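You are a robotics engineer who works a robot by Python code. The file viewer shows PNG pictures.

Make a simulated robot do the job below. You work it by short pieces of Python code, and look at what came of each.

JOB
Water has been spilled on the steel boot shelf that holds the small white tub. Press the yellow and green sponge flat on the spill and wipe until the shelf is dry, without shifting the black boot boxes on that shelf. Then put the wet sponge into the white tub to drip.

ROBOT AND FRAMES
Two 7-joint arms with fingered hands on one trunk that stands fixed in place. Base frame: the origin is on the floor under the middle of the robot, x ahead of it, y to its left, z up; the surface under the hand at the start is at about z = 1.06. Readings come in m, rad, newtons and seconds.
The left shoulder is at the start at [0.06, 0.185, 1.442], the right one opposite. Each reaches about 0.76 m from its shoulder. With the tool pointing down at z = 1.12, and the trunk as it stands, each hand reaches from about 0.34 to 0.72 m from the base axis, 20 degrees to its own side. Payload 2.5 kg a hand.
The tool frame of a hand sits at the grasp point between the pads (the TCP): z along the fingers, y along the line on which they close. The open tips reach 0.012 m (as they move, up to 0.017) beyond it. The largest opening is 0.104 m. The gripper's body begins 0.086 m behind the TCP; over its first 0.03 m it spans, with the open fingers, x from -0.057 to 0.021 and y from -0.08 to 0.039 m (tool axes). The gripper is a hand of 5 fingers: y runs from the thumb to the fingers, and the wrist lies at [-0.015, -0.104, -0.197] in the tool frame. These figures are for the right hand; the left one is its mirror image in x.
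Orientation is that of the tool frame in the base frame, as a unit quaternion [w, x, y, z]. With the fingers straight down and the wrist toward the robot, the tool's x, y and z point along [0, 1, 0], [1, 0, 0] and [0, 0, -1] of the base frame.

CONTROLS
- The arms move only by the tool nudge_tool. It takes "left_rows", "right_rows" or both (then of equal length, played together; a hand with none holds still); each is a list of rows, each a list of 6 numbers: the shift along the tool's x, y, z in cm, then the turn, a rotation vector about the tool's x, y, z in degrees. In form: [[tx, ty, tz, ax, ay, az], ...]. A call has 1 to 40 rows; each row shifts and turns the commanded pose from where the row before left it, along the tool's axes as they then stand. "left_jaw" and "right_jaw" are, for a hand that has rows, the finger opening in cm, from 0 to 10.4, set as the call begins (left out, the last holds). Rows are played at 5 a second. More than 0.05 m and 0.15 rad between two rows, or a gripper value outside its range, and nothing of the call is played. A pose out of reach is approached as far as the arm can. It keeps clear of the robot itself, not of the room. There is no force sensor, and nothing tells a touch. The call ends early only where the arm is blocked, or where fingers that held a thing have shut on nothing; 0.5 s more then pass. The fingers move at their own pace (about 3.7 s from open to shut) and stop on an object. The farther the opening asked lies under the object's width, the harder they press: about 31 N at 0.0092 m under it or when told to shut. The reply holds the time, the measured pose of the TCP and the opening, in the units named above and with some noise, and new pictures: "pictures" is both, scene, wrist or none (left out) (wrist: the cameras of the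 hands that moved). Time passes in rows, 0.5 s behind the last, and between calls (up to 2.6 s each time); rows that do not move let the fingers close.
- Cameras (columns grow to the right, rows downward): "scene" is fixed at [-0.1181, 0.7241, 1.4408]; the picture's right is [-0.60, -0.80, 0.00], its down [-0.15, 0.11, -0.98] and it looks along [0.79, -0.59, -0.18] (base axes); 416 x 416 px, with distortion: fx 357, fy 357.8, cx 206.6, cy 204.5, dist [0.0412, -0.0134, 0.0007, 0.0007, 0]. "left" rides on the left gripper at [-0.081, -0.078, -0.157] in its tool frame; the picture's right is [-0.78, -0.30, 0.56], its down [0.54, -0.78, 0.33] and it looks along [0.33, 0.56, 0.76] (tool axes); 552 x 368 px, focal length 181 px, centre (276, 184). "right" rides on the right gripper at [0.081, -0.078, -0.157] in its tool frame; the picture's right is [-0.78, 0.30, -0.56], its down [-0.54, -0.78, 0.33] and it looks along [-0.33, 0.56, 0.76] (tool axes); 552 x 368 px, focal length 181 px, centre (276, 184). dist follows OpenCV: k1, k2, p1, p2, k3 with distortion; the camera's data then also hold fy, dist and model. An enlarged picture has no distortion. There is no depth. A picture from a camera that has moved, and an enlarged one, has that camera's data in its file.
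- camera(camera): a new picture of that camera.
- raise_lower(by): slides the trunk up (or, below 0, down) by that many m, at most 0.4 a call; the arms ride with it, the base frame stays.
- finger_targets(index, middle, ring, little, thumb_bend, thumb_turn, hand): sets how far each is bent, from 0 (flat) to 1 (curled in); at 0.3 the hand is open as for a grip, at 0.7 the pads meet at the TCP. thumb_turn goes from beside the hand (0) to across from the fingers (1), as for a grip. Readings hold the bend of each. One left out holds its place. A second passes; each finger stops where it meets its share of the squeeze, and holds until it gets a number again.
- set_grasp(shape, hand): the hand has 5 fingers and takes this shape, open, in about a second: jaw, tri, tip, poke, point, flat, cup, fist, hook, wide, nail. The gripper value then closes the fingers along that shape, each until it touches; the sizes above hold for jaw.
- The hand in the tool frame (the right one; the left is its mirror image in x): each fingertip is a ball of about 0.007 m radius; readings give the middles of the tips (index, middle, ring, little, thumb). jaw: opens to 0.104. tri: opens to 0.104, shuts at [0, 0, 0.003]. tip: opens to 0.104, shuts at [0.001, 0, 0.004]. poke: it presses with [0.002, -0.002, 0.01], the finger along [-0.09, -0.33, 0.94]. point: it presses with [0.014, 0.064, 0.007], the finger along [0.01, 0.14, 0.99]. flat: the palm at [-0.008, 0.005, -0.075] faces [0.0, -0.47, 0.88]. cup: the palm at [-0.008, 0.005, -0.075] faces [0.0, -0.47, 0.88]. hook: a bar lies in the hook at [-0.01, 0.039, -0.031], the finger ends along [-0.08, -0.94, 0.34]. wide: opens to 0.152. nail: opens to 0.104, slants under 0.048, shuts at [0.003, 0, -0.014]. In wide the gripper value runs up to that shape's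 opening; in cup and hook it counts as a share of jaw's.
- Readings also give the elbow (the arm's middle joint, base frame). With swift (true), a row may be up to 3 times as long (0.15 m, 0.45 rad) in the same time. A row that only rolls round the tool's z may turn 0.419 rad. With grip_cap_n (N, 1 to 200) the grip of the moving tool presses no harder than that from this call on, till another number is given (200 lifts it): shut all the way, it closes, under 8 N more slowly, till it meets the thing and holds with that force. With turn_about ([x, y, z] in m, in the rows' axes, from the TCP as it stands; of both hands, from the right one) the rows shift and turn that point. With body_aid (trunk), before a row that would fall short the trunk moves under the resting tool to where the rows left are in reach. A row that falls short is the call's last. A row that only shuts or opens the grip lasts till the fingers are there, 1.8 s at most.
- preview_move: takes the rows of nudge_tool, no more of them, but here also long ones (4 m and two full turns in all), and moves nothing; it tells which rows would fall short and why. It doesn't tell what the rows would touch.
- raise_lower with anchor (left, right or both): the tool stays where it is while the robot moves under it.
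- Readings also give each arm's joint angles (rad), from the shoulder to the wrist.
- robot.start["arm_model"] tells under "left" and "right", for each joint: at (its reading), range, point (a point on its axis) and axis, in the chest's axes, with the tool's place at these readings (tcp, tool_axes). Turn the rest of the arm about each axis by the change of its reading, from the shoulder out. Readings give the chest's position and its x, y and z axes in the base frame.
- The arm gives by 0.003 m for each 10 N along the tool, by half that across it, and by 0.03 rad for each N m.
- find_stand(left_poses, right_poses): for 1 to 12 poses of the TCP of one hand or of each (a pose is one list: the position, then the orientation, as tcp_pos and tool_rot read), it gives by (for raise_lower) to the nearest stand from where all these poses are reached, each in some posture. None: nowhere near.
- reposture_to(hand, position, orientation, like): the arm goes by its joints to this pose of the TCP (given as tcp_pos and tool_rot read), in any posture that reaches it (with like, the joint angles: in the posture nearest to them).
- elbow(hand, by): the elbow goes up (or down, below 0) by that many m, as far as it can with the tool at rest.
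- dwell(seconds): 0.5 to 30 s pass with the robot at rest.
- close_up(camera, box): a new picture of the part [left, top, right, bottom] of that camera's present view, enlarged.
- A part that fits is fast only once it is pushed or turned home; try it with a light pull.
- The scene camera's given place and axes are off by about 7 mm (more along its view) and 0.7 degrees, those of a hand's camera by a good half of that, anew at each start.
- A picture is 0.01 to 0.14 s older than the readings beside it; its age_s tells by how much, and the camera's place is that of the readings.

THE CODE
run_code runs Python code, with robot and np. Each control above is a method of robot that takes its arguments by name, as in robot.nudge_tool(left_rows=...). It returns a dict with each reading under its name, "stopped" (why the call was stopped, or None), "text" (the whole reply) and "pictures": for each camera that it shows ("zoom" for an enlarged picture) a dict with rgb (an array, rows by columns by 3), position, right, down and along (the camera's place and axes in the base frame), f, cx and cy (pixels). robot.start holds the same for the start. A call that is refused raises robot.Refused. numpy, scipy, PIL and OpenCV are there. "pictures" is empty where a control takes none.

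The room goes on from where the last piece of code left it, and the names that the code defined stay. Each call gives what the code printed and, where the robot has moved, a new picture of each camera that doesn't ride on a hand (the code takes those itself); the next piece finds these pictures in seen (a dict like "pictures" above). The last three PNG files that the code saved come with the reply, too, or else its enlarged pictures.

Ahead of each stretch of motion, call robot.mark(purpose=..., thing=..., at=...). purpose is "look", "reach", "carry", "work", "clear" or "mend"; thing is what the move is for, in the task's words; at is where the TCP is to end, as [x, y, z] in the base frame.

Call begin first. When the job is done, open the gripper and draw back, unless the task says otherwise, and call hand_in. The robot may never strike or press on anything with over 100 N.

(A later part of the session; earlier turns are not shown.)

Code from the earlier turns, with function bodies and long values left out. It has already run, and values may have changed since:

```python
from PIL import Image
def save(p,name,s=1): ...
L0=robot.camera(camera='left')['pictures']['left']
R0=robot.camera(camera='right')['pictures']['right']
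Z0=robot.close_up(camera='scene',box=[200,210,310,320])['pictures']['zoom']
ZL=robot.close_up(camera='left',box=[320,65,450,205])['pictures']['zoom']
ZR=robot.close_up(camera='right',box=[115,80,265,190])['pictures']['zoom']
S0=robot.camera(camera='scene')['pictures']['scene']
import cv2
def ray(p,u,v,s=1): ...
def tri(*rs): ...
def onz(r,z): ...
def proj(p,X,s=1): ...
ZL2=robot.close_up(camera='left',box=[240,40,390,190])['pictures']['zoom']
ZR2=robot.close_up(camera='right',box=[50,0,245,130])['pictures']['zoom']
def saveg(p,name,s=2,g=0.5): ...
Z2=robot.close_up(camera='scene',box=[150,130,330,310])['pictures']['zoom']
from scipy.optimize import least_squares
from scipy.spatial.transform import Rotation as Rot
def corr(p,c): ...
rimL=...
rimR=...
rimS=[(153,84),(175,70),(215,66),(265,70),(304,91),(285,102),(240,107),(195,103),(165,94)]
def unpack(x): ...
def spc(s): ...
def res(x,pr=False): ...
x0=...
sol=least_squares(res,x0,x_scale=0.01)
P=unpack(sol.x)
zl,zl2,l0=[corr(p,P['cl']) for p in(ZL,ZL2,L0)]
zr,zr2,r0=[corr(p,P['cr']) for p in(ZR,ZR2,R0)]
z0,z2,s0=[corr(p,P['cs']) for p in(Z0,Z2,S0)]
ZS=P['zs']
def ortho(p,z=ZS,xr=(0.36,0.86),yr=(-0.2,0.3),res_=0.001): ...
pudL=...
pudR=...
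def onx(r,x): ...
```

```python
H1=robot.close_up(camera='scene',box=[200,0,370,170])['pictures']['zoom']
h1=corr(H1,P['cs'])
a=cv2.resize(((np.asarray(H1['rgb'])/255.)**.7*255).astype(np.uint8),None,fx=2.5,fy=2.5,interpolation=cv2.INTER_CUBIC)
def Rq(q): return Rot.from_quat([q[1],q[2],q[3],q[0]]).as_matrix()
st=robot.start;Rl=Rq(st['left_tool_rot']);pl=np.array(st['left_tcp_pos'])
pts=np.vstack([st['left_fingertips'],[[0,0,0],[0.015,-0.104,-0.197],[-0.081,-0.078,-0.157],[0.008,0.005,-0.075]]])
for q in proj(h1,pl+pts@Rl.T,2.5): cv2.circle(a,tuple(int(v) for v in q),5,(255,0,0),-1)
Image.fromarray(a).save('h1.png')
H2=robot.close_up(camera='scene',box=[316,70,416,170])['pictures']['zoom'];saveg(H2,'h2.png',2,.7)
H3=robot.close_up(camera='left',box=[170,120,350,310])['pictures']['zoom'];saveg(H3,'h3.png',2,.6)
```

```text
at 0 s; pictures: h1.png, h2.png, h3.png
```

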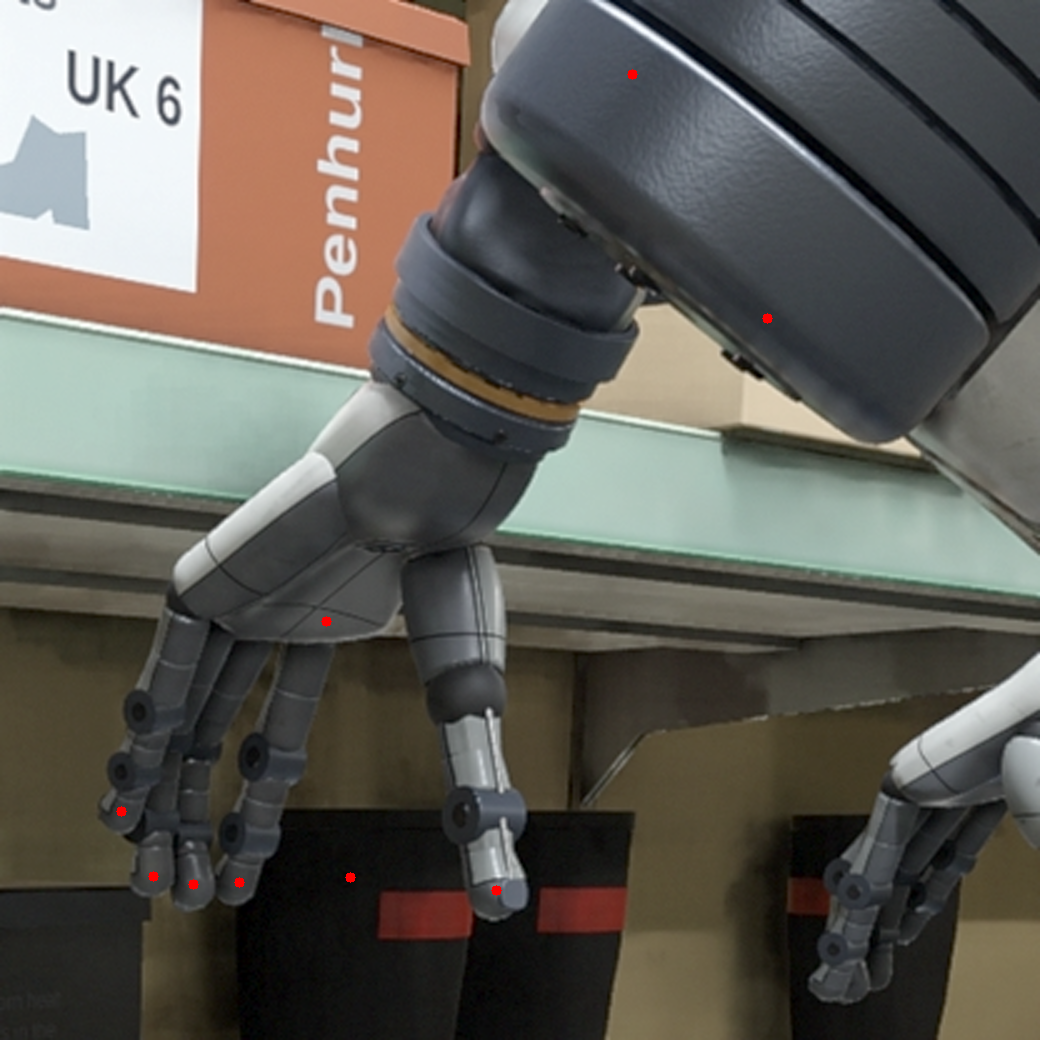

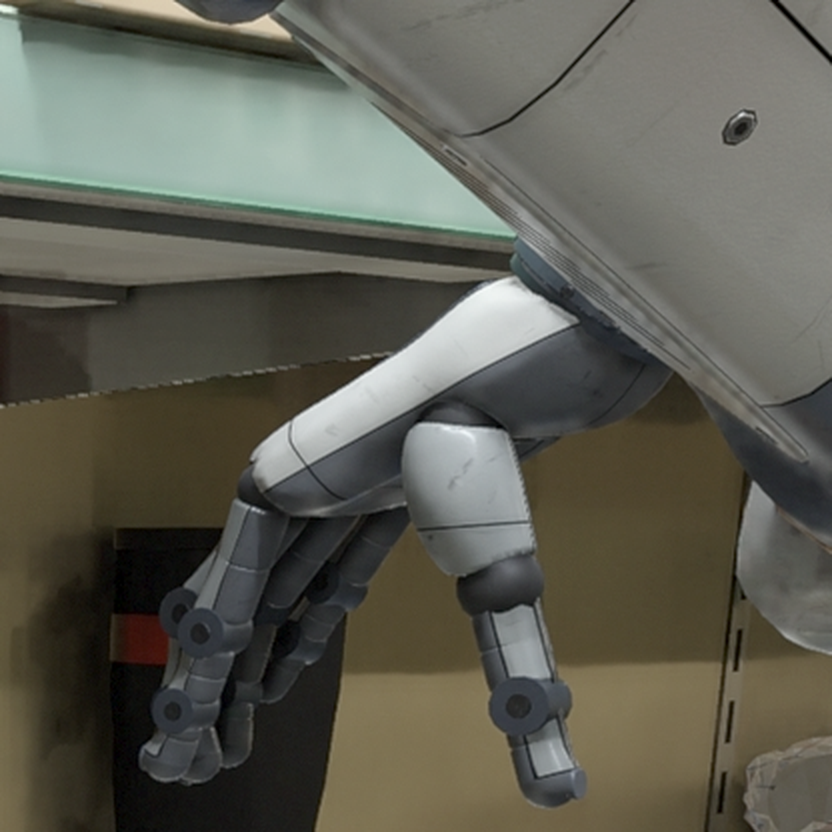

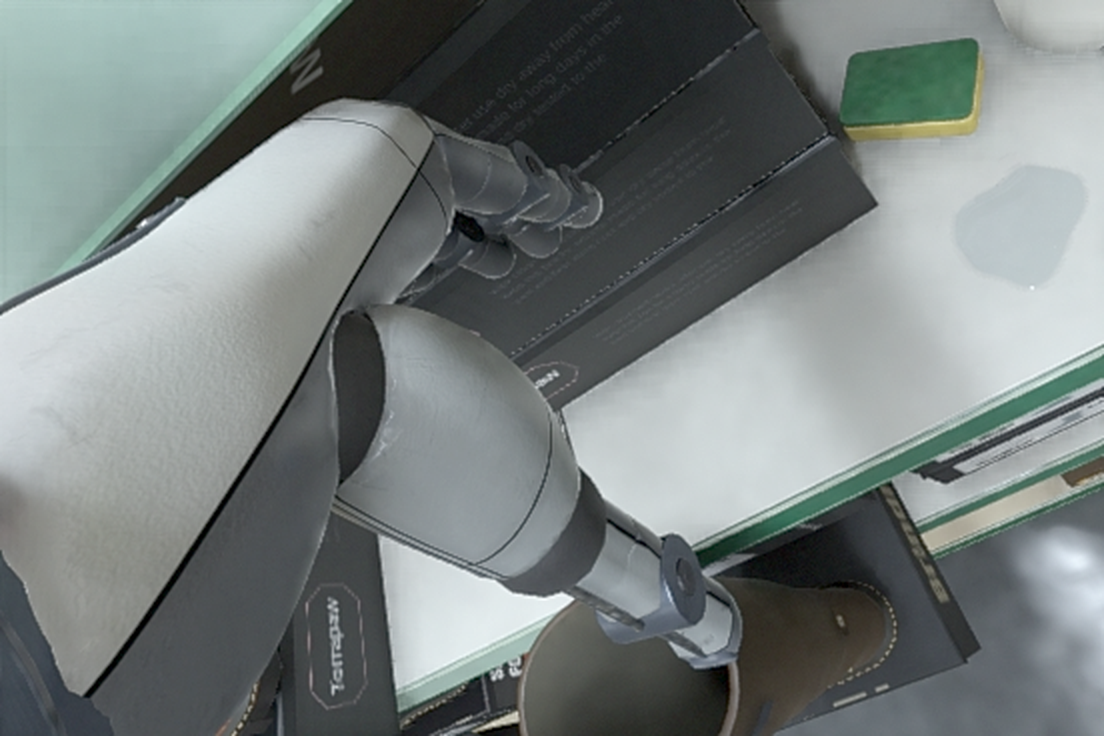

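```python
def seg(a,b,r0,r1,n=5):
    return [np.r_[np.array(a)*(1-t)+np.array(b)*t,r0*(1-t)+r1*t] for t in np.linspace(0,1,n)]
def hand(w=0.104,mirror=False):
    d=(0.104-w)/2;S=[];N=[]
    for nm,tip,pip,mcp in (('idx',(-.006,.059-d,.003),(-.010,.061-.45*d,-.036),(-.012,.036,-.070)),('mid',(.011,.059-d,.004),(.010,.064-.45*d,-.040),(.008,.038,-.074)),('ring',(.028,.06-d,0),(.028,.061-.45*d,-.040),(.028,.035,-.074)),('lit',(.043,.057-d,-.019),(.046,.051-.45*d,-.047),(.047,.030,-.076))):
        s=seg(tip,pip,.0075,.0105)+seg(pip,mcp,.0105,.011);S+=s;N+=[nm]*len(s)
        s=seg(mcp,(0.015+(mcp[0]-.0175)*.65,-.035,-.108),.012,.02,7);S+=s;N+=['palm']*len(s)
    s=seg((0,-.06+d,.002),(0,-.056+.75*d,-.02),.008,.012)+seg((0,-.056+.75*d,-.02),(-.003,-.04,-.085),.012,.017);S+=s;N+=['thumb']*len(s)
    s=seg((.015,-.055,-.132),(.015,-.085,-.172),.033,.033);S+=s;N+=['flange']*len(s)
    S+=[np.array([.015,-.104,-.197,.045]),np.array([-.081,-.078,-.157,.02])];N+=['wrist','cam']
    S=np.array(S)
    if mirror:S[:,0]*=-1
    return S,np.array(N)
a=cv2.resize(((np.asarray(H1['rgb'])/255.)**.7*255).astype(np.uint8),None,fx=2.5,fy=2.5,interpolation=cv2.INTER_CUBIC)
S,N=hand();W=pl+S[:,:3]@Rl.T
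for q,w,r in zip(proj(h1,W,2.5),W,S[:,3]): cv2.circle(a,tuple(int(v) for v in q),int(r*2.5*h1['f']/((w-h1['position'])@h1['along'])),(255,0,0),1)
Image.fromarray(a).save('h1.png')
h2=corr(H2,P['cs']);a=cv2.resize(((np.asarray(H2['rgb'])/255.)**.7*255).astype(np.uint8),None,fx=2,fy=2,interpolation=cv2.INTER_CUBIC)
S,N=hand(mirror=True);W=np.array(st['right_tcp_pos'])+S[:,:3]@Rl.T
for q,w,r in zip(proj(h2,W,2),W,S[:,3]): cv2.circle(a,tuple(int(v) for v in q),int(r*2*h2['f']/((w-h2['position'])@h2['along'])),(255,0,0),1)
Image.fromarray(a).save('h2.png')
TUB=P['tub'].copy()
def dbox(W,lo,hi):
    q=np.maximum(np.array(lo)-W,W-np.array(hi));return np.linalg.norm(np.maximum(q,0),axis=1)+np.minimum(q.max(1),0)
def dtub(W):
    r=np.linalg.norm(W[:,:2]-TUB[:2],axis=1);a=np.array([.0485,ZS]);b=np.array([TUB[3]-.0005,TUB[2]])
    Q=np.c_[r,W[:,2]];t=np.clip((Q-a)@(b-a)/((b-a)@(b-a)),0,1);return np.linalg.norm(Q-a-t[:,None]*(b-a),axis=1)-.001
def clear(p,R,w,mirror=False):
    S,N=hand(w,mirror);W=p+S[:,:3]@R.T;o={}
    for k,d in(('box',dbox(W,(.555,.168,1),(.86,.57,1.413))),('tub',dtub(W)),('shelf',dbox(W,(.395,-2,1),(.9,2,ZS))),('upper',dbox(W,(.393,-2,1.525),(.9,2,1.8)))):
        d=d-S[:,3];i=d.argmin();o[k]=(round(float(d[i]),4),str(N[i]))
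    return o
def ori(yaw,tilt,pitch=0):
    R0_=np.array([[0,1,0],[1,0,0],[0,0,-1.]]).T
    return Rot.from_euler('z',yaw,degrees=True).as_matrix()@R0_@Rot.from_euler('x',pitch,degrees=True).as_matrix()@Rot.from_euler('y',tilt,degrees=True).as_matrix()
a_=P['sp'][3];U=np.array([np.cos(a_),np.sin(a_),0]);V=np.array([np.sin(a_),-np.cos(a_),0]);C=np.r_[P['sp'][:2],ZS];YAW=np.degrees(a_)-90
print(YAW,ori(YAW,15))
for tilt in (8,12,15,18,21,25):
  for du in (-.02,-.01,0):
    print(tilt,du,clear(C+U*du+[0,0,.02],ori(YAW,tilt),.084))
```

```text
-37.224217633536185 [[ 0.5843  0.7963  0.1566]
 [ 0.7691 -0.6049  0.2061]
 [ 0.2588  0.     -0.9659]]
8 -0.02 {'box': (0.003, 'wrist'), 'tub': (0.0068, 'palm'), 'shelf': (0.0087, 'idx'), 'upper': (0.2019, 'wrist')}
8 -0.01 {'box': (-0.0063, 'wrist'), 'tub': (0.015, 'palm'), 'shelf': (0.0087, 'idx'), 'upper': (0.2019, 'wrist')}
8 0 {'box': (-0.0151, 'wrist'), 'tub': (0.0237, 'palm'), 'shelf': (0.0087, 'idx'), 'upper': (0.2019, 'wrist')}
12 -0.02 {'box': (0.0161, 'wrist'), 'tub': (0.0032, 'palm'), 'shelf': (0.0083, 'idx'), 'upper': (0.2033, 'wrist')}
12 -0.01 {'box': (0.0065, 'wrist'), 'tub': (0.0112, 'palm'), 'shelf': (0.0083, 'idx'), 'upper': (0.2033, 'wrist')}
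12 0 {'box': (-0.0029, 'wrist'), 'tub': (0.0197, 'palm'), 'shelf': (0.0083, 'idx'), 'upper': (0.2033, 'wrist')}
15 -0.02 {'box': (0.026, 'wrist'), 'tub': (0.0007, 'palm'), 'shelf': (0.008, 'idx'), 'upper': (0.2049, 'wrist')}
15 -0.01 {'box': (0.0163, 'wrist'), 'tub': (0.0086, 'palm'), 'shelf': (0.008, 'idx'), 'upper': (0.2049, 'wrist')}
15 0 {'box': (0.0067, 'wrist'), 'tub': (0.0169, 'palm'), 'shelf': (0.008, 'idx'), 'upper': (0.2049, 'wrist')}
18 -0.02 {'box': (0.0342, 'flange'), 'tub': (-0.0016, 'palm'), 'shelf': (0.0078, 'idx'), 'upper': (0.2071, 'wrist')}
18 -0.01 {'box': (0.0251, 'flange'), 'tub': (0.0061, 'palm'), 'shelf': (0.0078, 'idx'), 'upper': (0.2071, 'wrist')}
18 0 {'box': (0.0157, 'flange'), 'tub': (0.0143, 'palm'), 'shelf': (0.0078, 'idx'), 'upper': (0.2071, 'wrist')}
21 -0.02 {'box': (0.0403, 'thumb'), 'tub': (-0.0038, 'palm'), 'shelf': (0.0075, 'idx'), 'upper': (0.2098, 'wrist')}
21 -0.01 {'box': (0.0317, 'flange'), 'tub': (0.0038, 'palm'), 'shelf': (0.0075, 'idx'), 'upper': (0.2098, 'wrist')}
21 0 {'box': (0.0226, 'flange'), 'tub': (0.0118, 'palm'), 'shelf': (0.0075, 'idx'), 'upper': (0.2098, 'wrist')}
25 -0.02 {'box': (0.0402, 'thumb'), 'tub': (-0.0064, 'palm'), 'shelf': (0.0072, 'idx'), 'upper': (0.2142, 'wrist')}
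25 -0.01 {'box': (0.0323, 'thumb'), 'tub': (0.0008, 'palm'), 'shelf': (0.0072, 'idx'), 'upper': (0.2142, 'wrist')}
25 0 {'box': (0.0243, 'thumb'), 'tub': (0.0087, 'palm'), 'shelf': (0.0072, 'idx'), 'upper': (0.2142, 'wrist')}
at 0 s; pictures: h1.png, h2.png
```

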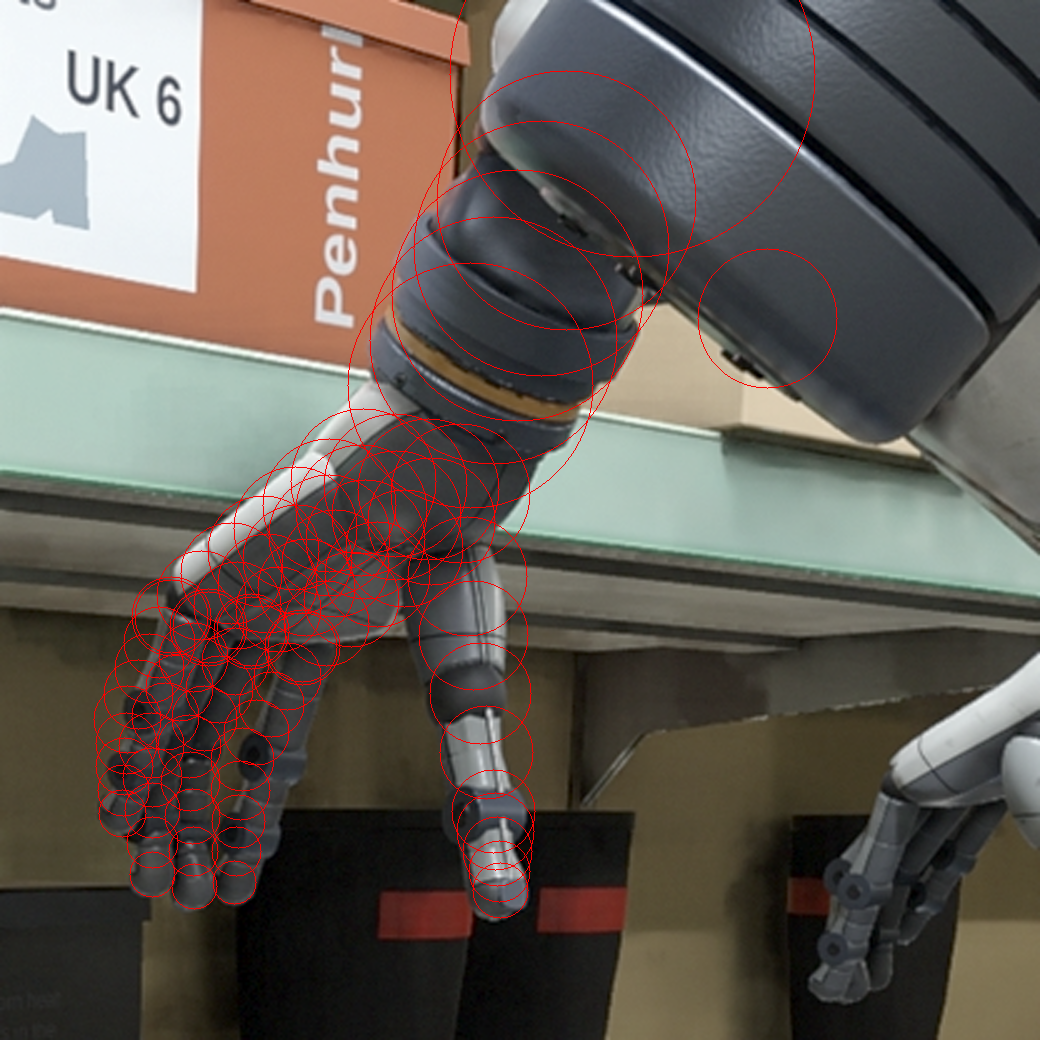

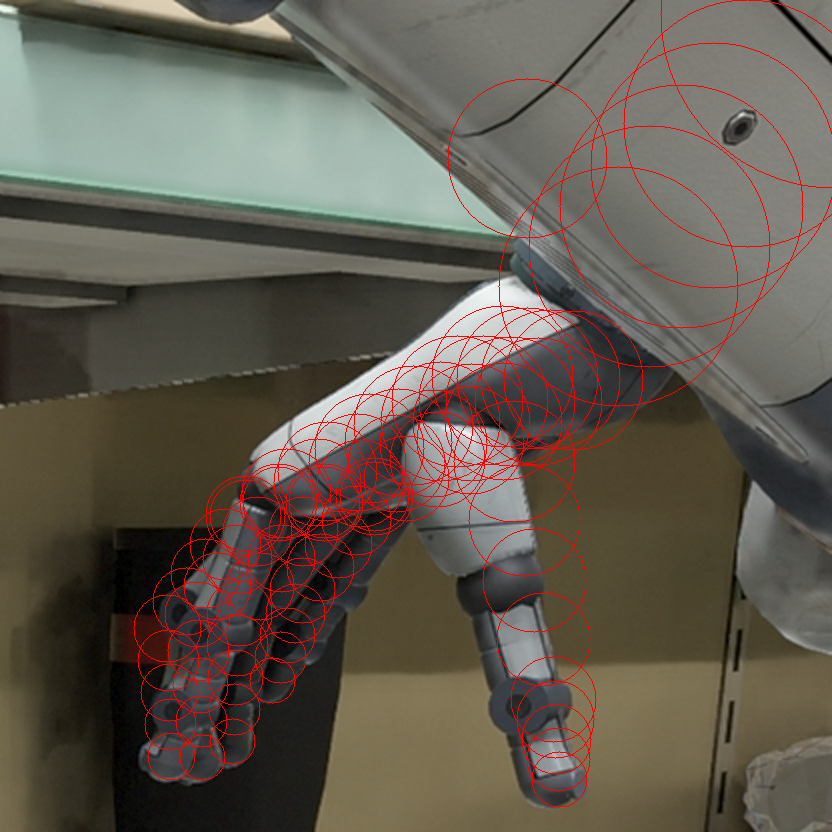

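```python
from scipy.spatial.transform import Slerp
from scipy.interpolate import CubicSpline, PchipInterpolator
from scipy.optimize import minimize
cmd=[np.array([0.3681,0.2460,1.4228]),ori(0,0)]
def rows_of(poses,start=None):
    p,R=start or cmd;out=[]
    for p2,R2 in poses:
        out.append(list(map(float,np.r_[R.T@(p2-p)*100,Rot.from_matrix(R.T@R2).as_rotvec(degrees=True)])));p,R=p2,R2
    return out
def path(keys,n,ease=True,start=None):
    ks=[tuple(start or cmd)]+[(np.array(p,float),R) for p,R in keys]
    d=[0]+[max(np.linalg.norm(b[0]-a[0]),0.25*Rot.from_matrix(a[1].T@b[1]).magnitude(),1e-5) for a,b in zip(ks,ks[1:])]
    s=np.cumsum(d)/np.sum(d);s[-1]=1
    sp_=PchipInterpolator(s,np.array([k[0] for k in ks]));sl=Slerp(s,Rot.from_matrix([k[1] for k in ks]))
    t=np.arange(1,n+1)/n
    if ease:t=np.clip(t-0.6*np.sin(2*np.pi*t)/(2*np.pi),0,1)
    return [(sp_(x),sl(x).as_matrix()) for x in t]
TILT=18;RG=ori(YAW,TILT);PG=C+U*(-.005)+[0,0,.023]
ap=path([((0.372,0.215,1.34),ori(-10,5)),((0.45,0.13,1.22),ori(-28,14)),((0.545,0.10,1.15),RG)],14)
print(clear(*cmd,.104))
for p,R in ap: print(p,clear(p,R,.1))
ap2=path([(PG+[-.008,0,.04],RG),(PG,RG)],8,start=ap[-1])
for p,R in ap2: print(p,clear(p,R,.084))
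print(robot.preview_move(left_rows=rows_of(ap+ap2))['text'])
# sponge surface points in sponge frame (u,v,n up)
g=np.array([[a*.0478,b*.0322,c*.0145] for a in np.linspace(-1,1,13) for b in(-1,1) for c in(-1,1)])
def hand_tri(w):
    S,N=hand(w);k=~np.isin(N,['ring','lit']);S=S[k].copy();N=N[k]
    S[:,2]+=0.005*np.clip(1+S[:,2]/.07,0,1)
    e=np.array(seg((.028,.035,-.074),(.026,.018,-.035),.011,.0105)+seg((.026,.018,-.035),(.024,-.018,-.045),.0105,.008)+seg((.047,.03,-.076),(.044,.016,-.043),.011,.0105)+seg((.044,.016,-.043),(.04,-.015,-.05),.0105,.008))
    return np.vstack([S,e]),np.r_[N,['curl']*len(e)]
def place_opt(du,sign,Sx,marg=.003,fixpitch=True):
    Rg=ori(0,TILT);G=(np.c_[g[:,1],g[:,0]-du,g[:,2]-.0085])@Rg;c=np.array([0,-du,-.0085])@Rg
    def pose(x):return np.r_[TUB[:2],ZS]+x[:3]/100,ori(0,x[3]*10,x[4]*10)
    def con(x):
        p,R=pose(x);W=p+G@R.T;r=np.linalg.norm(W[:,:2]-TUB[:2],axis=1);h=W[:,2]-ZS
        ins=np.maximum(.0475+h/.0885*.010-r,h-.0885)
        return np.r_[dtub(p+Sx[:,:3]@R.T)-Sx[:,3]-marg,ins-.001,h-.005]*100
    out=[]
    for th in(40,50,60,70,80):
        t=(TILT-sign*th)/10
        r=minimize(lambda x:(pose(x)[0]+pose(x)[1]@c)[2]*100,[0,0,12,t,0],constraints=dict(type='ineq',fun=con),bounds=[(-3,3),(-4,4),(3,15),(t,t),(0,0) if fixpitch else(-3,3)],method='SLSQP')
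        out.append((th,np.round(r.x,1),round(r.fun-ZS*100,1),round(con(r.x).min(),2)))
    return out
for nm,Sx in(('jaw',hand(.07)[0]),('tri',hand_tri(.07)[0])):
  for sign in(1,-1):
    for fp in(True,False):
      print(nm,sign,fp)
      for o in place_opt(-.005,sign,Sx,fixpitch=fp):print('  ',o)
```

```text
{'box': (0.1194, 'mid'), 'tub': (0.3747, 'idx'), 'shelf': (0.3504, 'mid'), 'upper': (0.0056, 'palm')}
[0.3682 0.2426 1.4114] {'box': (0.1183, 'mid'), 'tub': (0.3649, 'idx'), 'shelf': (0.3392, 'mid'), 'upper': (0.0156, 'palm')}
[0.3685 0.238  1.3972] {'box': (0.115, 'mid'), 'tub': (0.3515, 'idx'), 'shelf': (0.3252, 'mid'), 'upper': (0.027, 'palm')}
[0.3693 0.2313 1.378 ] {'box': (0.1118, 'mid'), 'tub': (0.3331, 'idx'), 'shelf': (0.3062, 'mid'), 'upper': (0.0416, 'palm')}
[0.3709 0.2213 1.3536] {'box': (0.1102, 'mid'), 'tub': (0.3091, 'idx'), 'shelf': (0.2818, 'idx'), 'upper': (0.0523, 'flange')}
[0.3746 0.207  1.3254] {'box': (0.1063, 'ring'), 'tub': (0.2796, 'idx'), 'shelf': (0.2536, 'idx'), 'upper': (0.0651, 'flange')}
[0.3875 0.1859 1.295 ] {'box': (0.0933, 'ring'), 'tub': (0.2404, 'idx'), 'shelf': (0.2231, 'idx'), 'upper': (0.07, 'wrist')}
[0.4095 0.1612 1.2643] {'box': (0.0723, 'ring'), 'tub': (0.1943, 'idx'), 'shelf': (0.1922, 'idx'), 'upper': (0.0653, 'wrist')}
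[0.4353 0.1394 1.2356] {'box': (0.0493, 'lit'), 'tub': (0.1492, 'idx'), 'shelf': (0.1631, 'idx'), 'upper': (0.0692, 'wrist')}
[0.4596 0.1251 1.2104] {'box': (0.0402, 'lit'), 'tub': (0.1123, 'idx'), 'shelf': (0.1376, 'idx'), 'upper': (0.0821, 'wrist')}
[0.4836 0.1152 1.1899] {'box': (0.0431, 'lit'), 'tub': (0.0819, 'idx'), 'shelf': (0.1171, 'idx'), 'upper': (0.0976, 'wrist')}
[0.505  0.1084 1.1745] {'box': (0.045, 'palm'), 'tub': (0.0588, 'idx'), 'shelf': (0.1016, 'idx'), 'upper': (0.1125, 'wrist')}
[0.522  0.1042 1.1635] {'box': (0.0439, 'palm'), 'tub': (0.0429, 'idx'), 'shelf': (0.0905, 'idx'), 'upper': (0.1239, 'wrist')}
[0.5348 0.1017 1.1559] {'box': (0.0417, 'palm'), 'tub': (0.0323, 'idx'), 'shelf': (0.0828, 'idx'), 'upper': (0.1319, 'wrist')}
[0.545 0.1   1.15 ] {'box': (0.0394, 'palm'), 'tub': (0.0244, 'idx'), 'shelf': (0.0769, 'idx'), 'upper': (0.138, 'wrist')}
[0.5533 0.1001 1.1495] {'box': (0.0359, 'palm'), 'tub': (0.0261, 'idx'), 'shelf': (0.0764, 'idx'), 'upper': (0.1385, 'wrist')}
[0.5664 0.1003 1.1475] {'box': (0.0302, 'palm'), 'tub': (0.0221, 'idx'), 'shelf': (0.0744, 'idx'), 'upper': (0.1405, 'wrist')}
[0.5842 0.1006 1.1417] {'box': (0.027, 'palm'), 'tub': (0.0174, 'idx'), 'shelf': (0.0686, 'idx'), 'upper': (0.1463, 'wrist')}
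[0.6005 0.1008 1.1313] {'box': (0.0239, 'flange'), 'tub': (0.0134, 'idx'), 'shelf': (0.0582, 'idx'), 'upper': (0.1567, 'wrist')}
[0.6086 0.1008 1.1186] {'box': (0.0218, 'flange'), 'tub': (0.0116, 'idx'), 'shelf': (0.0455, 'idx'), 'upper': (0.1694, 'wrist')}
[0.6127 0.1008 1.1031] {'box': (0.0209, 'flange'), 'tub': (0.0108, 'idx'), 'shelf': (0.03, 'idx'), 'upper': (0.1849, 'wrist')}
[0.6141 0.1008 1.0913] {'box': (0.0205, 'flange'), 'tub': (0.0101, 'palm'), 'shelf': (0.0182, 'idx'), 'upper': (0.1967, 'wrist')}
[0.6143 0.1008 1.0839] {'box': (0.0204, 'flange'), 'tub': (0.0098, 'palm'), 'shelf': (0.0108, 'idx'), 'upper': (0.2041, 'wrist')}
left hand would fall short: row 11, 12, 13, 14, 15, 16, 17, 18, 19, 20, 21, 22 (row 11: joint 1, 2 at its end (1 is at the shoulder); short by 0.011 m and 0.017 rad; another posture of the arm reaches the last pose; with body_aid the robot looks for a place from which the rows are in reach)
left fingertips at the last pose, as now bent (base frame): [[0.658, 0.063, 1.079], [0.669, 0.075, 1.083], [0.678, 0.087, 1.092], [0.681, 0.095, 1.115], [0.568, 0.138, 1.081]]
jaw 1 True
   (40, array([-0.1, -1.7,  9.4, -2.2,  0. ]), np.float64(8.4), np.float64(-0.0))
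   (50, array([-0.3,  0.3, 10.6, -3.2,  0. ]), np.float64(9.7), np.float64(-0.0))
   (60, array([-0.4,  0.9, 11.3, -4.2,  0. ]), np.float64(10.5), np.float64(-0.0))
   (70, array([-0.7, -2.5, 11. , -5.2,  0. ]), np.float64(10.2), np.float64(-0.0))
   (80, array([-0.6, -2.4, 12.1, -6.2,  0. ]), np.float64(11.4), np.float64(-0.0))
jaw 1 False
   (40, array([-0. , -1.1,  9. , -2.2, -1. ]), np.float64(8.1), np.float64(-0.0))
   (50, array([ 0.1, -1.8,  9.3, -3.2, -1.5]), np.float64(8.4), np.float64(0.0))
   (60, array([ 0.1, -2. ,  9.7, -4.2, -1.9]), np.float64(8.9), np.float64(-0.0))
   (70, array([ 0.1, -0.1, 10.4, -5.2, -2.3]), np.float64(9.7), np.float64(0.0))
   (80, array([-0.4, -1.5, 10.8, -6.2, -2.2]), np.float64(10.2), np.float64(0.0))
jaw -1 True
   (40, array([-0.2,  1.2,  9.3,  5.8,  0. ]), np.float64(9.0), np.float64(-0.0))
   (50, array([-0.4,  1.7,  9.8,  6.8,  0. ]), np.float64(9.6), np.float64(-0.0))
   (60, array([-1. , -0.8, 10.5,  7.8,  0. ]), np.float64(10.5), np.float64(0.0))
   (70, array([-1.1, -1.3, 11. ,  8.8,  0. ]), np.float64(11.2), np.float64(-0.0))
   (80, array([ 1.5, -1.4, 11.1,  9.8,  0. ]), np.float64(11.5), np.float64(-0.0))
jaw -1 False
   (40, array([ 0.1,  1. ,  8.9,  5.8, -0.7]), np.float64(8.6), np.float64(-0.0))
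   (50, array([ 0.1,  1.8,  9.3,  6.8, -0.7]), np.float64(9.1), np.float64(-0.0))
   (60, array([-0. ,  0.8, 10.1,  7.8, -0.5]), np.float64(10.1), np.float64(-0.0))
   (70, array([ 0. ,  0.1, 10.7,  8.8, -0.3]), np.float64(10.9), np.float64(0.0))
   (80, array([ 0.6, -2.4, 10.8,  9.8, -0.1]), np.float64(11.1), np.float64(0.0))
tri 1 True
   (40, array([-0.1, -0.8,  8.7, -2.2,  0. ]), np.float64(7.8), np.float64(-0.0))
   (50, array([-0.2, -0.6,  9. , -3.2,  0. ]), np.float64(8.1), np.float64(-0.0))
   (60, array([-0.4,  0.7,  9.6, -4.2,  0. ]), np.float64(8.7), np.float64(0.0))
   (70, array([-0.7,  1.1, 10.2, -5.2,  0. ]), np.float64(9.4), np.float64(-0.0))
   (80, array([-0.4,  2.3, 10.7, -6.2,  0. ]), np.float64(10.0), np.float64(-0.0))
tri 1 False
   (40, array([-0.1, -0.8,  8.6, -2.2, -0.2]), np.float64(7.6), np.float64(-0.0))
   (50, array([ 0.1, -1. ,  8.7, -3.2, -0.7]), np.float64(7.7), np.float64(0.0))
   (60, array([-0. ,  0.5,  9.4, -4.2, -0.8]), np.float64(8.6), np.float64(0.0))
   (70, array([ 0.2,  0.9,  9.8, -5.2, -1. ]), np.float64(9.1), np.float64(0.0))
   (80, array([ 0.2,  1.2, 10.5, -6.2, -1.4]), np.float64(9.9), np.float64(-0.0))
tri -1 True
   (40, array([-0.2,  0.9,  9.6,  5.8,  0. ]), np.float64(9.2), np.float64(-0.0))
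   (50, array([-0.3,  1.3,  9.9,  6.8,  0. ]), np.float64(9.8), np.float64(0.0))
   (60, array([-0.9, -0.9, 10.5,  7.8,  0. ]), np.float64(10.5), np.float64(-0.0))
   (70, array([-1. , -1.5, 11. ,  8.8,  0. ]), np.float64(11.2), np.float64(-0.0))
   (80, array([ 1.4, -1.5, 11.1,  9.8,  0. ]), np.float64(11.4), np.float64(-0.0))
tri -1 False
   (40, array([ 0.1,  1. ,  9. ,  5.8, -0.8]), np.float64(8.7), np.float64(-0.0))
   (50, array([ 0.1,  1.4,  9.4,  6.8, -0.7]), np.float64(9.3), np.float64(-0.0))
   (60, array([-0. ,  0.6, 10.1,  7.8, -0.5]), np.float64(10.1), np.float64(-0.0))
   (70, array([ 0. , -0.1, 10.7,  8.8, -0.3]), np.float64(10.9), np.float64(0.0))
   (80, array([ 0.4, -2.6, 10.8,  9.8, -0.2]), np.float64(11.2), np.float64(-0.0))
at 0 s; pictures: scene
```

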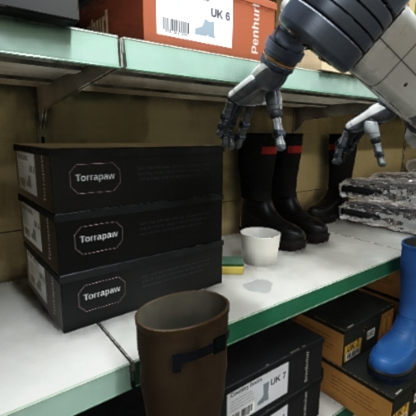

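```python
AM=robot.start['arm_model']['left'];Q0=np.array(AM['at']);RNG=np.array(AM['range']);PT=np.array(AM['point']);AX=np.array(AM['axis']);AX/=np.linalg.norm(AX,axis=1)[:,None]
CH=np.array([0,0,1.442])
def fk(q,ch=None):
    ch=CH if ch is None else ch
    R=np.eye(3);t=np.zeros(3);pts=[]
    for i in range(7):
        pts.append(R@PT[i]+t+ch)
        Ri=Rot.from_rotvec(AX[i]*(q[i]-Q0[i])).as_matrix();t=t+R@(PT[i]-Ri@PT[i]);R=R@Ri
    return R@np.array(AM['tcp'])+t+ch,R@np.array(AM['tool_axes']).T,np.array(pts)
def elbow_at(p,R,phi):
    s=PT[1]+CH;w=p+R@np.array([.015,-.1044,-.197]);l1=np.linalg.norm(PT[3]-PT[1]);l2=np.linalg.norm(PT[5]-PT[3]);d=np.linalg.norm(w-s);n=(w-s)/d
    a=(l1*l1-l2*l2+d*d)/(2*d);r=np.sqrt(max(l1*l1-a*a,0));dn=np.array([0,0,-1.]);dn=dn-n*(dn@n);dn/=np.linalg.norm(dn);o=np.cross(n,dn)
    return s+n*a+r*(np.cos(np.radians(phi))*dn+np.sin(np.radians(phi))*o)
def ik(p,R,phi,q0):
    e=elbow_at(p,R,phi)
    def f(q):
        a,b,c=fk(q);return np.r_[(a-p)*10,Rot.from_matrix(b.T@R).as_rotvec()*3,(c[3]-e)*.5]
    r=least_squares(f,np.clip(q0,RNG[:,0]+1e-3,RNG[:,1]-1e-3),bounds=(RNG[:,0],RNG[:,1]));return r.x,np.linalg.norm(r.fun[:6]),fk(r.x)[2][3]
print(fk(Q0))
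q=Q0
for phi in range(100,0,-10):
    q,e,el=ik(*cmd,phi,q);print('start',phi,q,round(e,3),el)
for nm,(p,R) in(('pre',ap[-1]),('grasp',(PG,RG)),('wipe',(np.array([.45,.06,1.083]),RG)),('tub',(np.array([.617,-.034,1.15]),ori(-10,-32)))):
  for phi in(20,40,60,80,100):
    print(nm,phi,*ik(p,R,phi,np.array([.5,.5,.6,1.2,1.,-1,.8])))
```

```text
(array([0.3679, 0.2467, 1.4223]), array([[-0.0012,  1.    ,  0.0004],
       [ 1.    ,  0.0012, -0.0005],
       [-0.0005,  0.0004, -1.    ]]), array([[0.06  , 0.1262, 1.442 ],
       [0.06  , 0.185 , 1.442 ],
       [0.0615, 0.2609, 1.4703],
       [0.0814, 0.4337, 1.5468],
       [0.1462, 0.3874, 1.578 ],
       [0.2633, 0.2616, 1.6195],
       [0.2965, 0.2617, 1.5756]]))
start 100 [ 0.0786  2.0139  0.481   2.1789  1.811  -1.2576  0.7948] 0.0 [0.0679 0.4249 1.5672]
start 90 [-0.1644  1.8909  0.793   2.1789  1.7275 -1.4117  0.8266] 0.0 [0.0899 0.4368 1.5369]
start 80 [-0.6462  1.8155  1.3425  2.179   1.65   -1.5677  0.8451] 0.0 [0.1144 0.4422 1.5066]
start 70 [-1.1519  1.8222  1.9028  2.179   1.5889 -1.6949  0.8514] 0.0 [0.1354 0.4418 1.4827]
start 60 [-1.1519  1.8225  1.9028  2.1788  1.5888 -1.695   0.8515] 0.001 [0.1355 0.4418 1.4828]
start 50 [-1.1519  1.8228  1.9028  2.1786  1.5888 -1.6952  0.8516] 0.001 [0.1356 0.4417 1.4828]
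start 40 [-1.1519  1.8232  1.9029  2.1784  1.5887 -1.6955  0.8518] 0.002 [0.1357 0.4417 1.4829]
start 30 [-1.1519  1.8236  1.9029  2.1782  1.5886 -1.6957  0.8519] 0.003 [0.1358 0.4417 1.4829]
start 20 [-1.1519  1.8241  1.9029  2.178   1.5886 -1.696   0.8521] 0.004 [0.1359 0.4416 1.4829]
start 10 [-1.1519  1.8246  1.903   2.1777  1.5885 -1.6963  0.8523] 0.005 [0.136  0.4416 1.483 ]
pre 20 [ 0.5716  0.1646 -0.3844  1.6379  0.2647 -1.4022 -0.3244] 2.6715613121204945e-06 [0.2203 0.2219 1.227 ]
pre 40 [ 0.701   0.3812 -0.6638  1.6379  0.4465 -1.3117 -0.0763] 1.97319558633848e-06 [0.2366 0.2741 1.2572]
pre 60 [ 0.9074  0.55   -1.0013  1.638   0.6056 -1.1811  0.1595] 6.890495953281004e-07 [0.2549 0.3118 1.3034]
pre 80 [ 1.1891  0.6407 -1.4045  1.6381  0.7368 -1.0194  0.3866] 9.890074153969362e-07 [0.273  0.3306 1.3601]
pre 100 [ 1.4995  0.6286 -1.8339  1.6382  0.8336 -0.8355  0.6152] 2.7844890942455034e-06 [0.2887 0.3282 1.4205]
grasp 20 [ 0.7311  0.0848 -0.4043  1.0679  0.292  -1.0229 -0.4362] 1.427755808244885e-06 [0.2537 0.2001 1.2535]
grasp 40 [ 0.8248  0.2317 -0.722   1.068   0.4811 -0.9548 -0.2366] 2.0765535075694575e-06 [0.2654 0.2342 1.2726]
grasp 60 [ 0.9657  0.3409 -1.0648  1.0681  0.6611 -0.8572 -0.044 ] 3.243528737194181e-06 [0.2796 0.2589 1.3019]
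grasp 80 [ 1.1423  0.3962 -1.4316  1.0682  0.8303 -0.7345  0.1412] 4.747680700674197e-06 [0.2946 0.271  1.3379]
grasp 100 [ 1.3302  0.3879 -1.8066  1.0683  0.9872 -0.5919  0.3212] 6.36465676865904e-06 [0.3087 0.2692 1.3762]
wipe 20 [ 0.2418  0.2087 -0.5596  1.9065  0.0697 -1.3261 -0.1225] 2.194702420926614e-06 [0.1402 0.2307 1.1875]
wipe 40 [ 0.4292  0.424  -0.8286  1.9066  0.1884 -1.2885  0.1741] 1.692817623595174e-06 [0.1772 0.2827 1.2184]
wipe 60 [ 0.6964  0.5763 -1.1678  1.9066  0.2923 -1.2192  0.4694] 5.753942404665087e-07 [0.2176 0.3168 1.2657]
wipe 80 [ 1.0292  0.6332 -1.5685  1.9067  0.3728 -1.1241  0.7657] 9.91966089090727e-07 [0.2566 0.3287 1.3238]
wipe 100 [ 1.3626  0.5778 -1.9698  1.9067  0.4216 -1.0113  1.0699] 2.7637186052322115e-06 [0.2895 0.3171 1.3856]
tub 20 [ 0.919  -0.0044 -0.4299  0.8418  0.7481 -0.9772  0.2381] 2.7438125868096885e-06 [0.2856 0.1756 1.2927]
tub 40 [ 0.9968  0.1114 -0.7541  0.8419  0.9952 -0.8665  0.3548] 5.0675762081441325e-06 [0.2945 0.2015 1.3077]
tub 60 [ 1.1092  0.1957 -1.0915  0.8421  1.2523 -0.736   0.4419] 7.472840683713126e-06 [0.3043 0.2202 1.3308]
tub 80 [ 1.2454  0.2377 -1.4411  0.8422  1.5379 -0.5936  0.4829] 9.660286192996941e-06 [0.3139 0.2294 1.3591]
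tub 100 [ 1.3887  0.2311 -1.7948  0.8423  1.8921 -0.4504  0.4414] 1.1394186709600434e-05 [0.322  0.228  1.3893]
at 0 s; pictures: none, as the robot has not moved
```

```python
def armclear(pts):
    S=np.array(seg(pts[1],pts[3],.06,.06,8)+seg(pts[3],pts[5],.055,.045,8));W=S[:,:3]
    return {k:round(float((d-S[:,3]).min()),3) for k,d in(('box',dbox(W,(.555,.168,1),(.86,.57,1.413))),('upper',dbox(W,(.393,-2,1.525),(.9,2,1.8))),('boot',dbox(W,(.24,.37,.6),(.39,.52,1.175))))}
def jpath(qa,qb,n=12):
    for t in np.linspace(0,1,n+1):
        p,R,pts=fk(qa+(qb-qa)*t);print('%.2f'%t,np.round(p,3),{k:v[0] for k,v in clear(p,R,.104).items()},armclear(pts))
for tgt,phi in(((.53,.10,1.16),50),((.50,.10,1.18),65)):
    qb=ik(np.array(tgt),RG,phi,np.array([.5,.5,-.6,1.2,1.,-1,.8]))[0];print(tgt,qb);jpath(Q0,qb,16)
```

```text
(0.53, 0.1, 1.16) [ 0.7769  0.4991 -0.8113  1.7293  0.528  -1.3066  0.0722]
0.00 [0.368 0.247 1.422] {'box': 0.1196, 'tub': 0.3749, 'shelf': 0.3499, 'upper': 0.0061} {'box': 0.312, 'upper': 0.085, 'boot': 0.302}
0.06 [0.38  0.273 1.414] {'box': 0.1072, 'tub': 0.3823, 'shelf': 0.3429, 'upper': 0.0087} {'box': 0.301, 'upper': 0.078, 'boot': 0.296}
0.12 [0.391 0.296 1.401] {'box': 0.0958, 'tub': 0.3868, 'shelf': 0.3307, 'upper': 0.0162} {'box': 0.286, 'upper': 0.071, 'boot': 0.287}
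0.19 [0.4   0.315 1.384] {'box': 0.0844, 'tub': 0.3875, 'shelf': 0.3138, 'upper': 0.0245} {'box': 0.27, 'upper': 0.064, 'boot': 0.275}
0.25 [0.41  0.329 1.363] {'box': 0.0744, 'tub': 0.3839, 'shelf': 0.2925, 'upper': 0.0253} {'box': 0.252, 'upper': 0.055, 'boot': 0.26}
0.31 [0.419 0.338 1.34 ] {'box': 0.0648, 'tub': 0.3755, 'shelf': 0.2682, 'upper': 0.0328} {'box': 0.233, 'upper': 0.045, 'boot': 0.236}
0.38 [0.429 0.341 1.314] {'box': 0.0545, 'tub': 0.3623, 'shelf': 0.2424, 'upper': 0.0356} {'box': 0.213, 'upper': 0.036, 'boot': 0.212}
0.44 [0.439 0.338 1.288] {'box': 0.0434, 'tub': 0.3443, 'shelf': 0.2163, 'upper': 0.0343} {'box': 0.193, 'upper': 0.035, 'boot': 0.188}
0.50 [0.45  0.329 1.263] {'box': 0.0317, 'tub': 0.3216, 'shelf': 0.1908, 'upper': 0.0412} {'box': 0.174, 'upper': 0.041, 'boot': 0.164}
0.56 [0.461 0.314 1.239] {'box': 0.0196, 'tub': 0.2947, 'shelf': 0.1664, 'upper': 0.0542} {'box': 0.156, 'upper': 0.054, 'boot': 0.141}
0.62 [0.472 0.294 1.217] {'box': 0.0076, 'tub': 0.2639, 'shelf': 0.1442, 'upper': 0.0699} {'box': 0.141, 'upper': 0.07, 'boot': 0.118}
0.69 [0.484 0.269 1.198] {'box': -0.0039, 'tub': 0.2299, 'shelf': 0.1251, 'upper': 0.0859} {'box': 0.127, 'upper': 0.086, 'boot': 0.098}
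0.75 [0.495 0.24  1.182] {'box': -0.0158, 'tub': 0.1925, 'shelf': 0.1098, 'upper': 0.1005} {'box': 0.114, 'upper': 0.1, 'boot': 0.079}
0.81 [0.505 0.209 1.17 ] {'box': -0.0262, 'tub': 0.1522, 'shelf': 0.0981, 'upper': 0.1121} {'box': 0.104, 'upper': 0.112, 'boot': 0.063}
0.88 [0.515 0.174 1.163] {'box': -0.0297, 'tub': 0.1109, 'shelf': 0.0902, 'upper': 0.1204} {'box': 0.096, 'upper': 0.12, 'boot': 0.054}
0.94 [0.523 0.138 1.159] {'box': 0.0052, 'tub': 0.0703, 'shelf': 0.0865, 'upper': 0.1256} {'box': 0.092, 'upper': 0.125, 'boot': 0.054}
1.00 [0.53 0.1  1.16] {'box': 0.0459, 'tub': 0.0325, 'shelf': 0.0869, 'upper': 0.128} {'box': 0.098, 'upper': 0.128, 'boot': 0.063}
(0.5, 0.1, 1.18) [ 0.9533  0.6695 -1.0598  1.8989  0.6417 -1.2963  0.312 ]
0.00 [0.368 0.247 1.422] {'box': 0.1196, 'tub': 0.3749, 'shelf': 0.3499, 'upper': 0.0061} {'box': 0.312, 'upper': 0.085, 'boot': 0.302}
0.06 [0.377 0.27  1.412] {'box': 0.1095, 'tub': 0.3803, 'shelf': 0.3401, 'upper': 0.0117} {'box': 0.301, 'upper': 0.079, 'boot': 0.297}
0.12 [0.385 0.291 1.398] {'box': 0.0999, 'tub': 0.3826, 'shelf': 0.326, 'upper': 0.0209} {'box': 0.287, 'upper': 0.073, 'boot': 0.289}
0.19 [0.393 0.306 1.38 ] {'box': 0.0904, 'tub': 0.381, 'shelf': 0.3083, 'upper': 0.0293} {'box': 0.272, 'upper': 0.067, 'boot': 0.279}
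0.25 [0.4   0.317 1.36 ] {'box': 0.0826, 'tub': 0.3751, 'shelf': 0.2879, 'upper': 0.0307} {'box': 0.255, 'upper': 0.059, 'boot': 0.268}
0.31 [0.408 0.322 1.338] {'box': 0.0745, 'tub': 0.3647, 'shelf': 0.2655, 'upper': 0.0373} {'box': 0.238, 'upper': 0.05, 'boot': 0.249}
0.38 [0.417 0.322 1.315] {'box': 0.0655, 'tub': 0.3496, 'shelf': 0.2422, 'upper': 0.0403} {'box': 0.22, 'upper': 0.041, 'boot': 0.227}
0.44 [0.425 0.316 1.292] {'box': 0.0557, 'tub': 0.3302, 'shelf': 0.2189, 'upper': 0.0367} {'box': 0.202, 'upper': 0.037, 'boot': 0.205}
0.50 [0.435 0.305 1.27 ] {'box': 0.0454, 'tub': 0.3068, 'shelf': 0.1966, 'upper': 0.0392} {'box': 0.184, 'upper': 0.039, 'boot': 0.184}
0.56 [0.445 0.289 1.25 ] {'box': 0.0349, 'tub': 0.2798, 'shelf': 0.1761, 'upper': 0.0467} {'box': 0.169, 'upper': 0.047, 'boot': 0.163}
0.62 [0.454 0.269 1.232] {'box': 0.0247, 'tub': 0.2498, 'shelf': 0.1579, 'upper': 0.0571} {'box': 0.155, 'upper': 0.057, 'boot': 0.143}
0.69 [0.464 0.245 1.216] {'box': 0.015, 'tub': 0.2175, 'shelf': 0.1425, 'upper': 0.0685} {'box': 0.143, 'upper': 0.068, 'boot': 0.124}
0.75 [0.473 0.219 1.203] {'box': 0.0054, 'tub': 0.1837, 'shelf': 0.1302, 'upper': 0.0794} {'box': 0.133, 'upper': 0.079, 'boot': 0.109}
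0.81 [0.481 0.191 1.193] {'box': -0.0026, 'tub': 0.1493, 'shelf': 0.1206, 'upper': 0.0889} {'box': 0.126, 'upper': 0.089, 'boot': 0.096}
0.88 [0.488 0.161 1.186] {'box': -0.0095, 'tub': 0.1152, 'shelf': 0.1134, 'upper': 0.0968} {'box': 0.121, 'upper': 0.097, 'boot': 0.088}
0.94 [0.495 0.131 1.182] {'box': 0.0219, 'tub': 0.083, 'shelf': 0.109, 'upper': 0.1031} {'box': 0.12, 'upper': 0.103, 'boot': 0.086}
1.00 [0.5  0.1  1.18] {'box': 0.0585, 'tub': 0.0548, 'shelf': 0.1069, 'upper': 0.1081} {'box': 0.127, 'upper': 0.108, 'boot': 0.089}
at 0 s; pictures: none, as the robot has not moved
```

```python
W1=np.array([.44,.10,1.22]);RW1=ori(YAW,TILT)
qb=ik(W1,RW1,65,np.array([.5,.5,-.6,1.2,1.,-1,.8]))[0];print(qb);jpath(Q0,qb,16)
def quat(R):
    x=Rot.from_matrix(R).as_quat();return [float(v) for v in(x[3],x[0],x[1],x[2])]
print(robot.find_stand(left_poses=[list(map(float,p))+quat(R) for p,R in((W1,RW1),(PG,RG),((.45,.06,1.083),RG),((.617,-.034,1.15),ori(-10,-32)))])['text'])
```

```text
[ 0.96    0.7481 -1.0064  2.1978  0.6873 -1.4997  0.4335]
0.00 [0.368 0.247 1.422] {'box': 0.1196, 'tub': 0.3749, 'shelf': 0.3499, 'upper': 0.0061} {'box': 0.312, 'upper': 0.085, 'boot': 0.302}
0.06 [0.372 0.268 1.409] {'box': 0.1135, 'tub': 0.3784, 'shelf': 0.3369, 'upper': 0.016} {'box': 0.302, 'upper': 0.082, 'boot': 0.298}
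0.12 [0.376 0.285 1.393] {'box': 0.1075, 'tub': 0.3788, 'shelf': 0.321, 'upper': 0.0281} {'box': 0.291, 'upper': 0.078, 'boot': 0.29}
0.19 [0.379 0.297 1.376] {'box': 0.1025, 'tub': 0.3757, 'shelf': 0.3028, 'upper': 0.0391} {'box': 0.278, 'upper': 0.074, 'boot': 0.282}
0.25 [0.382 0.305 1.357] {'box': 0.0987, 'tub': 0.3687, 'shelf': 0.2831, 'upper': 0.0418} {'box': 0.265, 'upper': 0.069, 'boot': 0.271}
0.31 [0.386 0.307 1.337] {'box': 0.0942, 'tub': 0.3578, 'shelf': 0.2628, 'upper': 0.0482} {'box': 0.252, 'upper': 0.063, 'boot': 0.256}
0.38 [0.391 0.304 1.317] {'box': 0.0889, 'tub': 0.3431, 'shelf': 0.2425, 'upper': 0.0542} {'box': 0.238, 'upper': 0.057, 'boot': 0.236}
0.44 [0.396 0.297 1.298] {'box': 0.0829, 'tub': 0.3249, 'shelf': 0.2232, 'upper': 0.0519} {'box': 0.225, 'upper': 0.052, 'boot': 0.215}
0.50 [0.402 0.285 1.281] {'box': 0.0765, 'tub': 0.3036, 'shelf': 0.2053, 'upper': 0.0507} {'box': 0.212, 'upper': 0.051, 'boot': 0.194}
0.56 [0.408 0.27  1.265] {'box': 0.0699, 'tub': 0.2797, 'shelf': 0.1895, 'upper': 0.0522} {'box': 0.201, 'upper': 0.052, 'boot': 0.174}
0.62 [0.414 0.251 1.251] {'box': 0.0636, 'tub': 0.2539, 'shelf': 0.1761, 'upper': 0.0556} {'box': 0.191, 'upper': 0.056, 'boot': 0.155}
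0.69 [0.421 0.229 1.24 ] {'box': 0.057, 'tub': 0.2269, 'shelf': 0.1654, 'upper': 0.0601} {'box': 0.183, 'upper': 0.06, 'boot': 0.138}
0.75 [0.426 0.205 1.231] {'box': 0.0513, 'tub': 0.1997, 'shelf': 0.1572, 'upper': 0.065} {'box': 0.178, 'upper': 0.065, 'boot': 0.122}
0.81 [0.431 0.18  1.225] {'box': 0.047, 'tub': 0.1734, 'shelf': 0.1513, 'upper': 0.0698} {'box': 0.175, 'upper': 0.07, 'boot': 0.11}
0.88 [0.435 0.154 1.221] {'box': 0.0436, 'tub': 0.1492, 'shelf': 0.1478, 'upper': 0.0746} {'box': 0.174, 'upper': 0.075, 'boot': 0.101}
0.94 [0.438 0.127 1.22 ] {'box': 0.0552, 'tub': 0.1289, 'shelf': 0.1464, 'upper': 0.0794} {'box': 0.177, 'upper': 0.079, 'boot': 0.096}
1.00 [0.44 0.1  1.22] {'box': 0.0814, 'tub': 0.1139, 'shelf': 0.1469, 'upper': 0.0849} {'box': 0.185, 'upper': 0.085, 'boot': 0.096}
by: -0.1
at 0 s; pictures: scene
```

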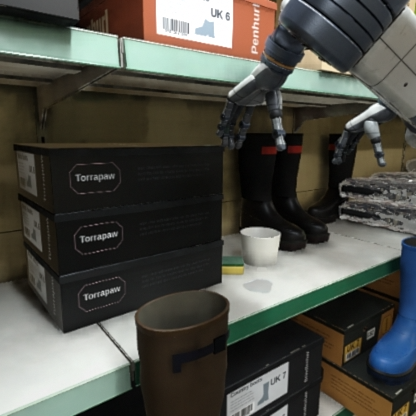

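```python
for p,R in((W1,RW1),(PG,RG),((.45,.06,1.083),RG),((.52,.14,1.083),RG),((.617,-.034,1.15),ori(-10,-32)),((.617,-.034,1.15),ori(-20,-32)),((.617,-.034,1.15),ori(0,-32)),((.617,-.034,1.15),ori(10,-32)),((.617,-.034,1.22),ori(0,-32)),((.617,-.034,1.15),ori(0,-22))):
    print(p,robot.find_stand(left_poses=[list(map(float,p))+quat(R)])['text'],clear(np.array(p),R,.07))
```

```text
[0.44 0.1  1.22] by: 0.0 {'box': (0.0818, 'lit'), 'tub': (0.1285, 'idx'), 'shelf': (0.1469, 'idx'), 'upper': (0.0849, 'wrist')}
[0.6143 0.1008 1.0839] by: -0.1 {'box': (0.0204, 'flange'), 'tub': (0.0098, 'palm'), 'shelf': (0.0108, 'idx'), 'upper': (0.2041, 'wrist')}
(0.45, 0.06, 1.083) by: 0.0 {'box': (0.109, 'lit'), 'tub': (0.0677, 'ring'), 'shelf': (0.0099, 'idx'), 'upper': (0.2108, 'wrist')}
(0.52, 0.14, 1.083) by: 0.0 {'box': (0.0139, 'palm'), 'tub': (0.0717, 'idx'), 'shelf': (0.0099, 'idx'), 'upper': (0.205, 'wrist')}
(0.617, -0.034, 1.15) by: -0.1 {'box': (0.0265, 'wrist'), 'tub': (-0.0078, 'lit'), 'shelf': (0.0668, 'ring'), 'upper': (0.1709, 'wrist')}
(0.617, -0.034, 1.15) by: None {'box': (0.0114, 'wrist'), 'tub': (-0.0075, 'lit'), 'shelf': (0.0668, 'ring'), 'upper': (0.1709, 'wrist')}
(0.617, -0.034, 1.15) by: -0.1 {'box': (0.0497, 'wrist'), 'tub': (-0.0082, 'lit'), 'shelf': (0.0668, 'ring'), 'upper': (0.1709, 'wrist')}
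(0.617, -0.034, 1.15) by: -0.1 {'box': (0.0761, 'wrist'), 'tub': (-0.0084, 'lit'), 'shelf': (0.0668, 'ring'), 'upper': (0.1709, 'wrist')}
(0.617, -0.034, 1.22) by: 0.0 {'box': (0.0497, 'wrist'), 'tub': (0.0489, 'ring'), 'shelf': (0.1368, 'ring'), 'upper': (0.1009, 'wrist')}
(0.617, -0.034, 1.15) by: -0.1 {'box': (0.0768, 'wrist'), 'tub': (-0.0053, 'lit'), 'shelf': (0.0711, 'ring'), 'upper': (0.153, 'wrist')}
at 0 s; pictures: scene
```

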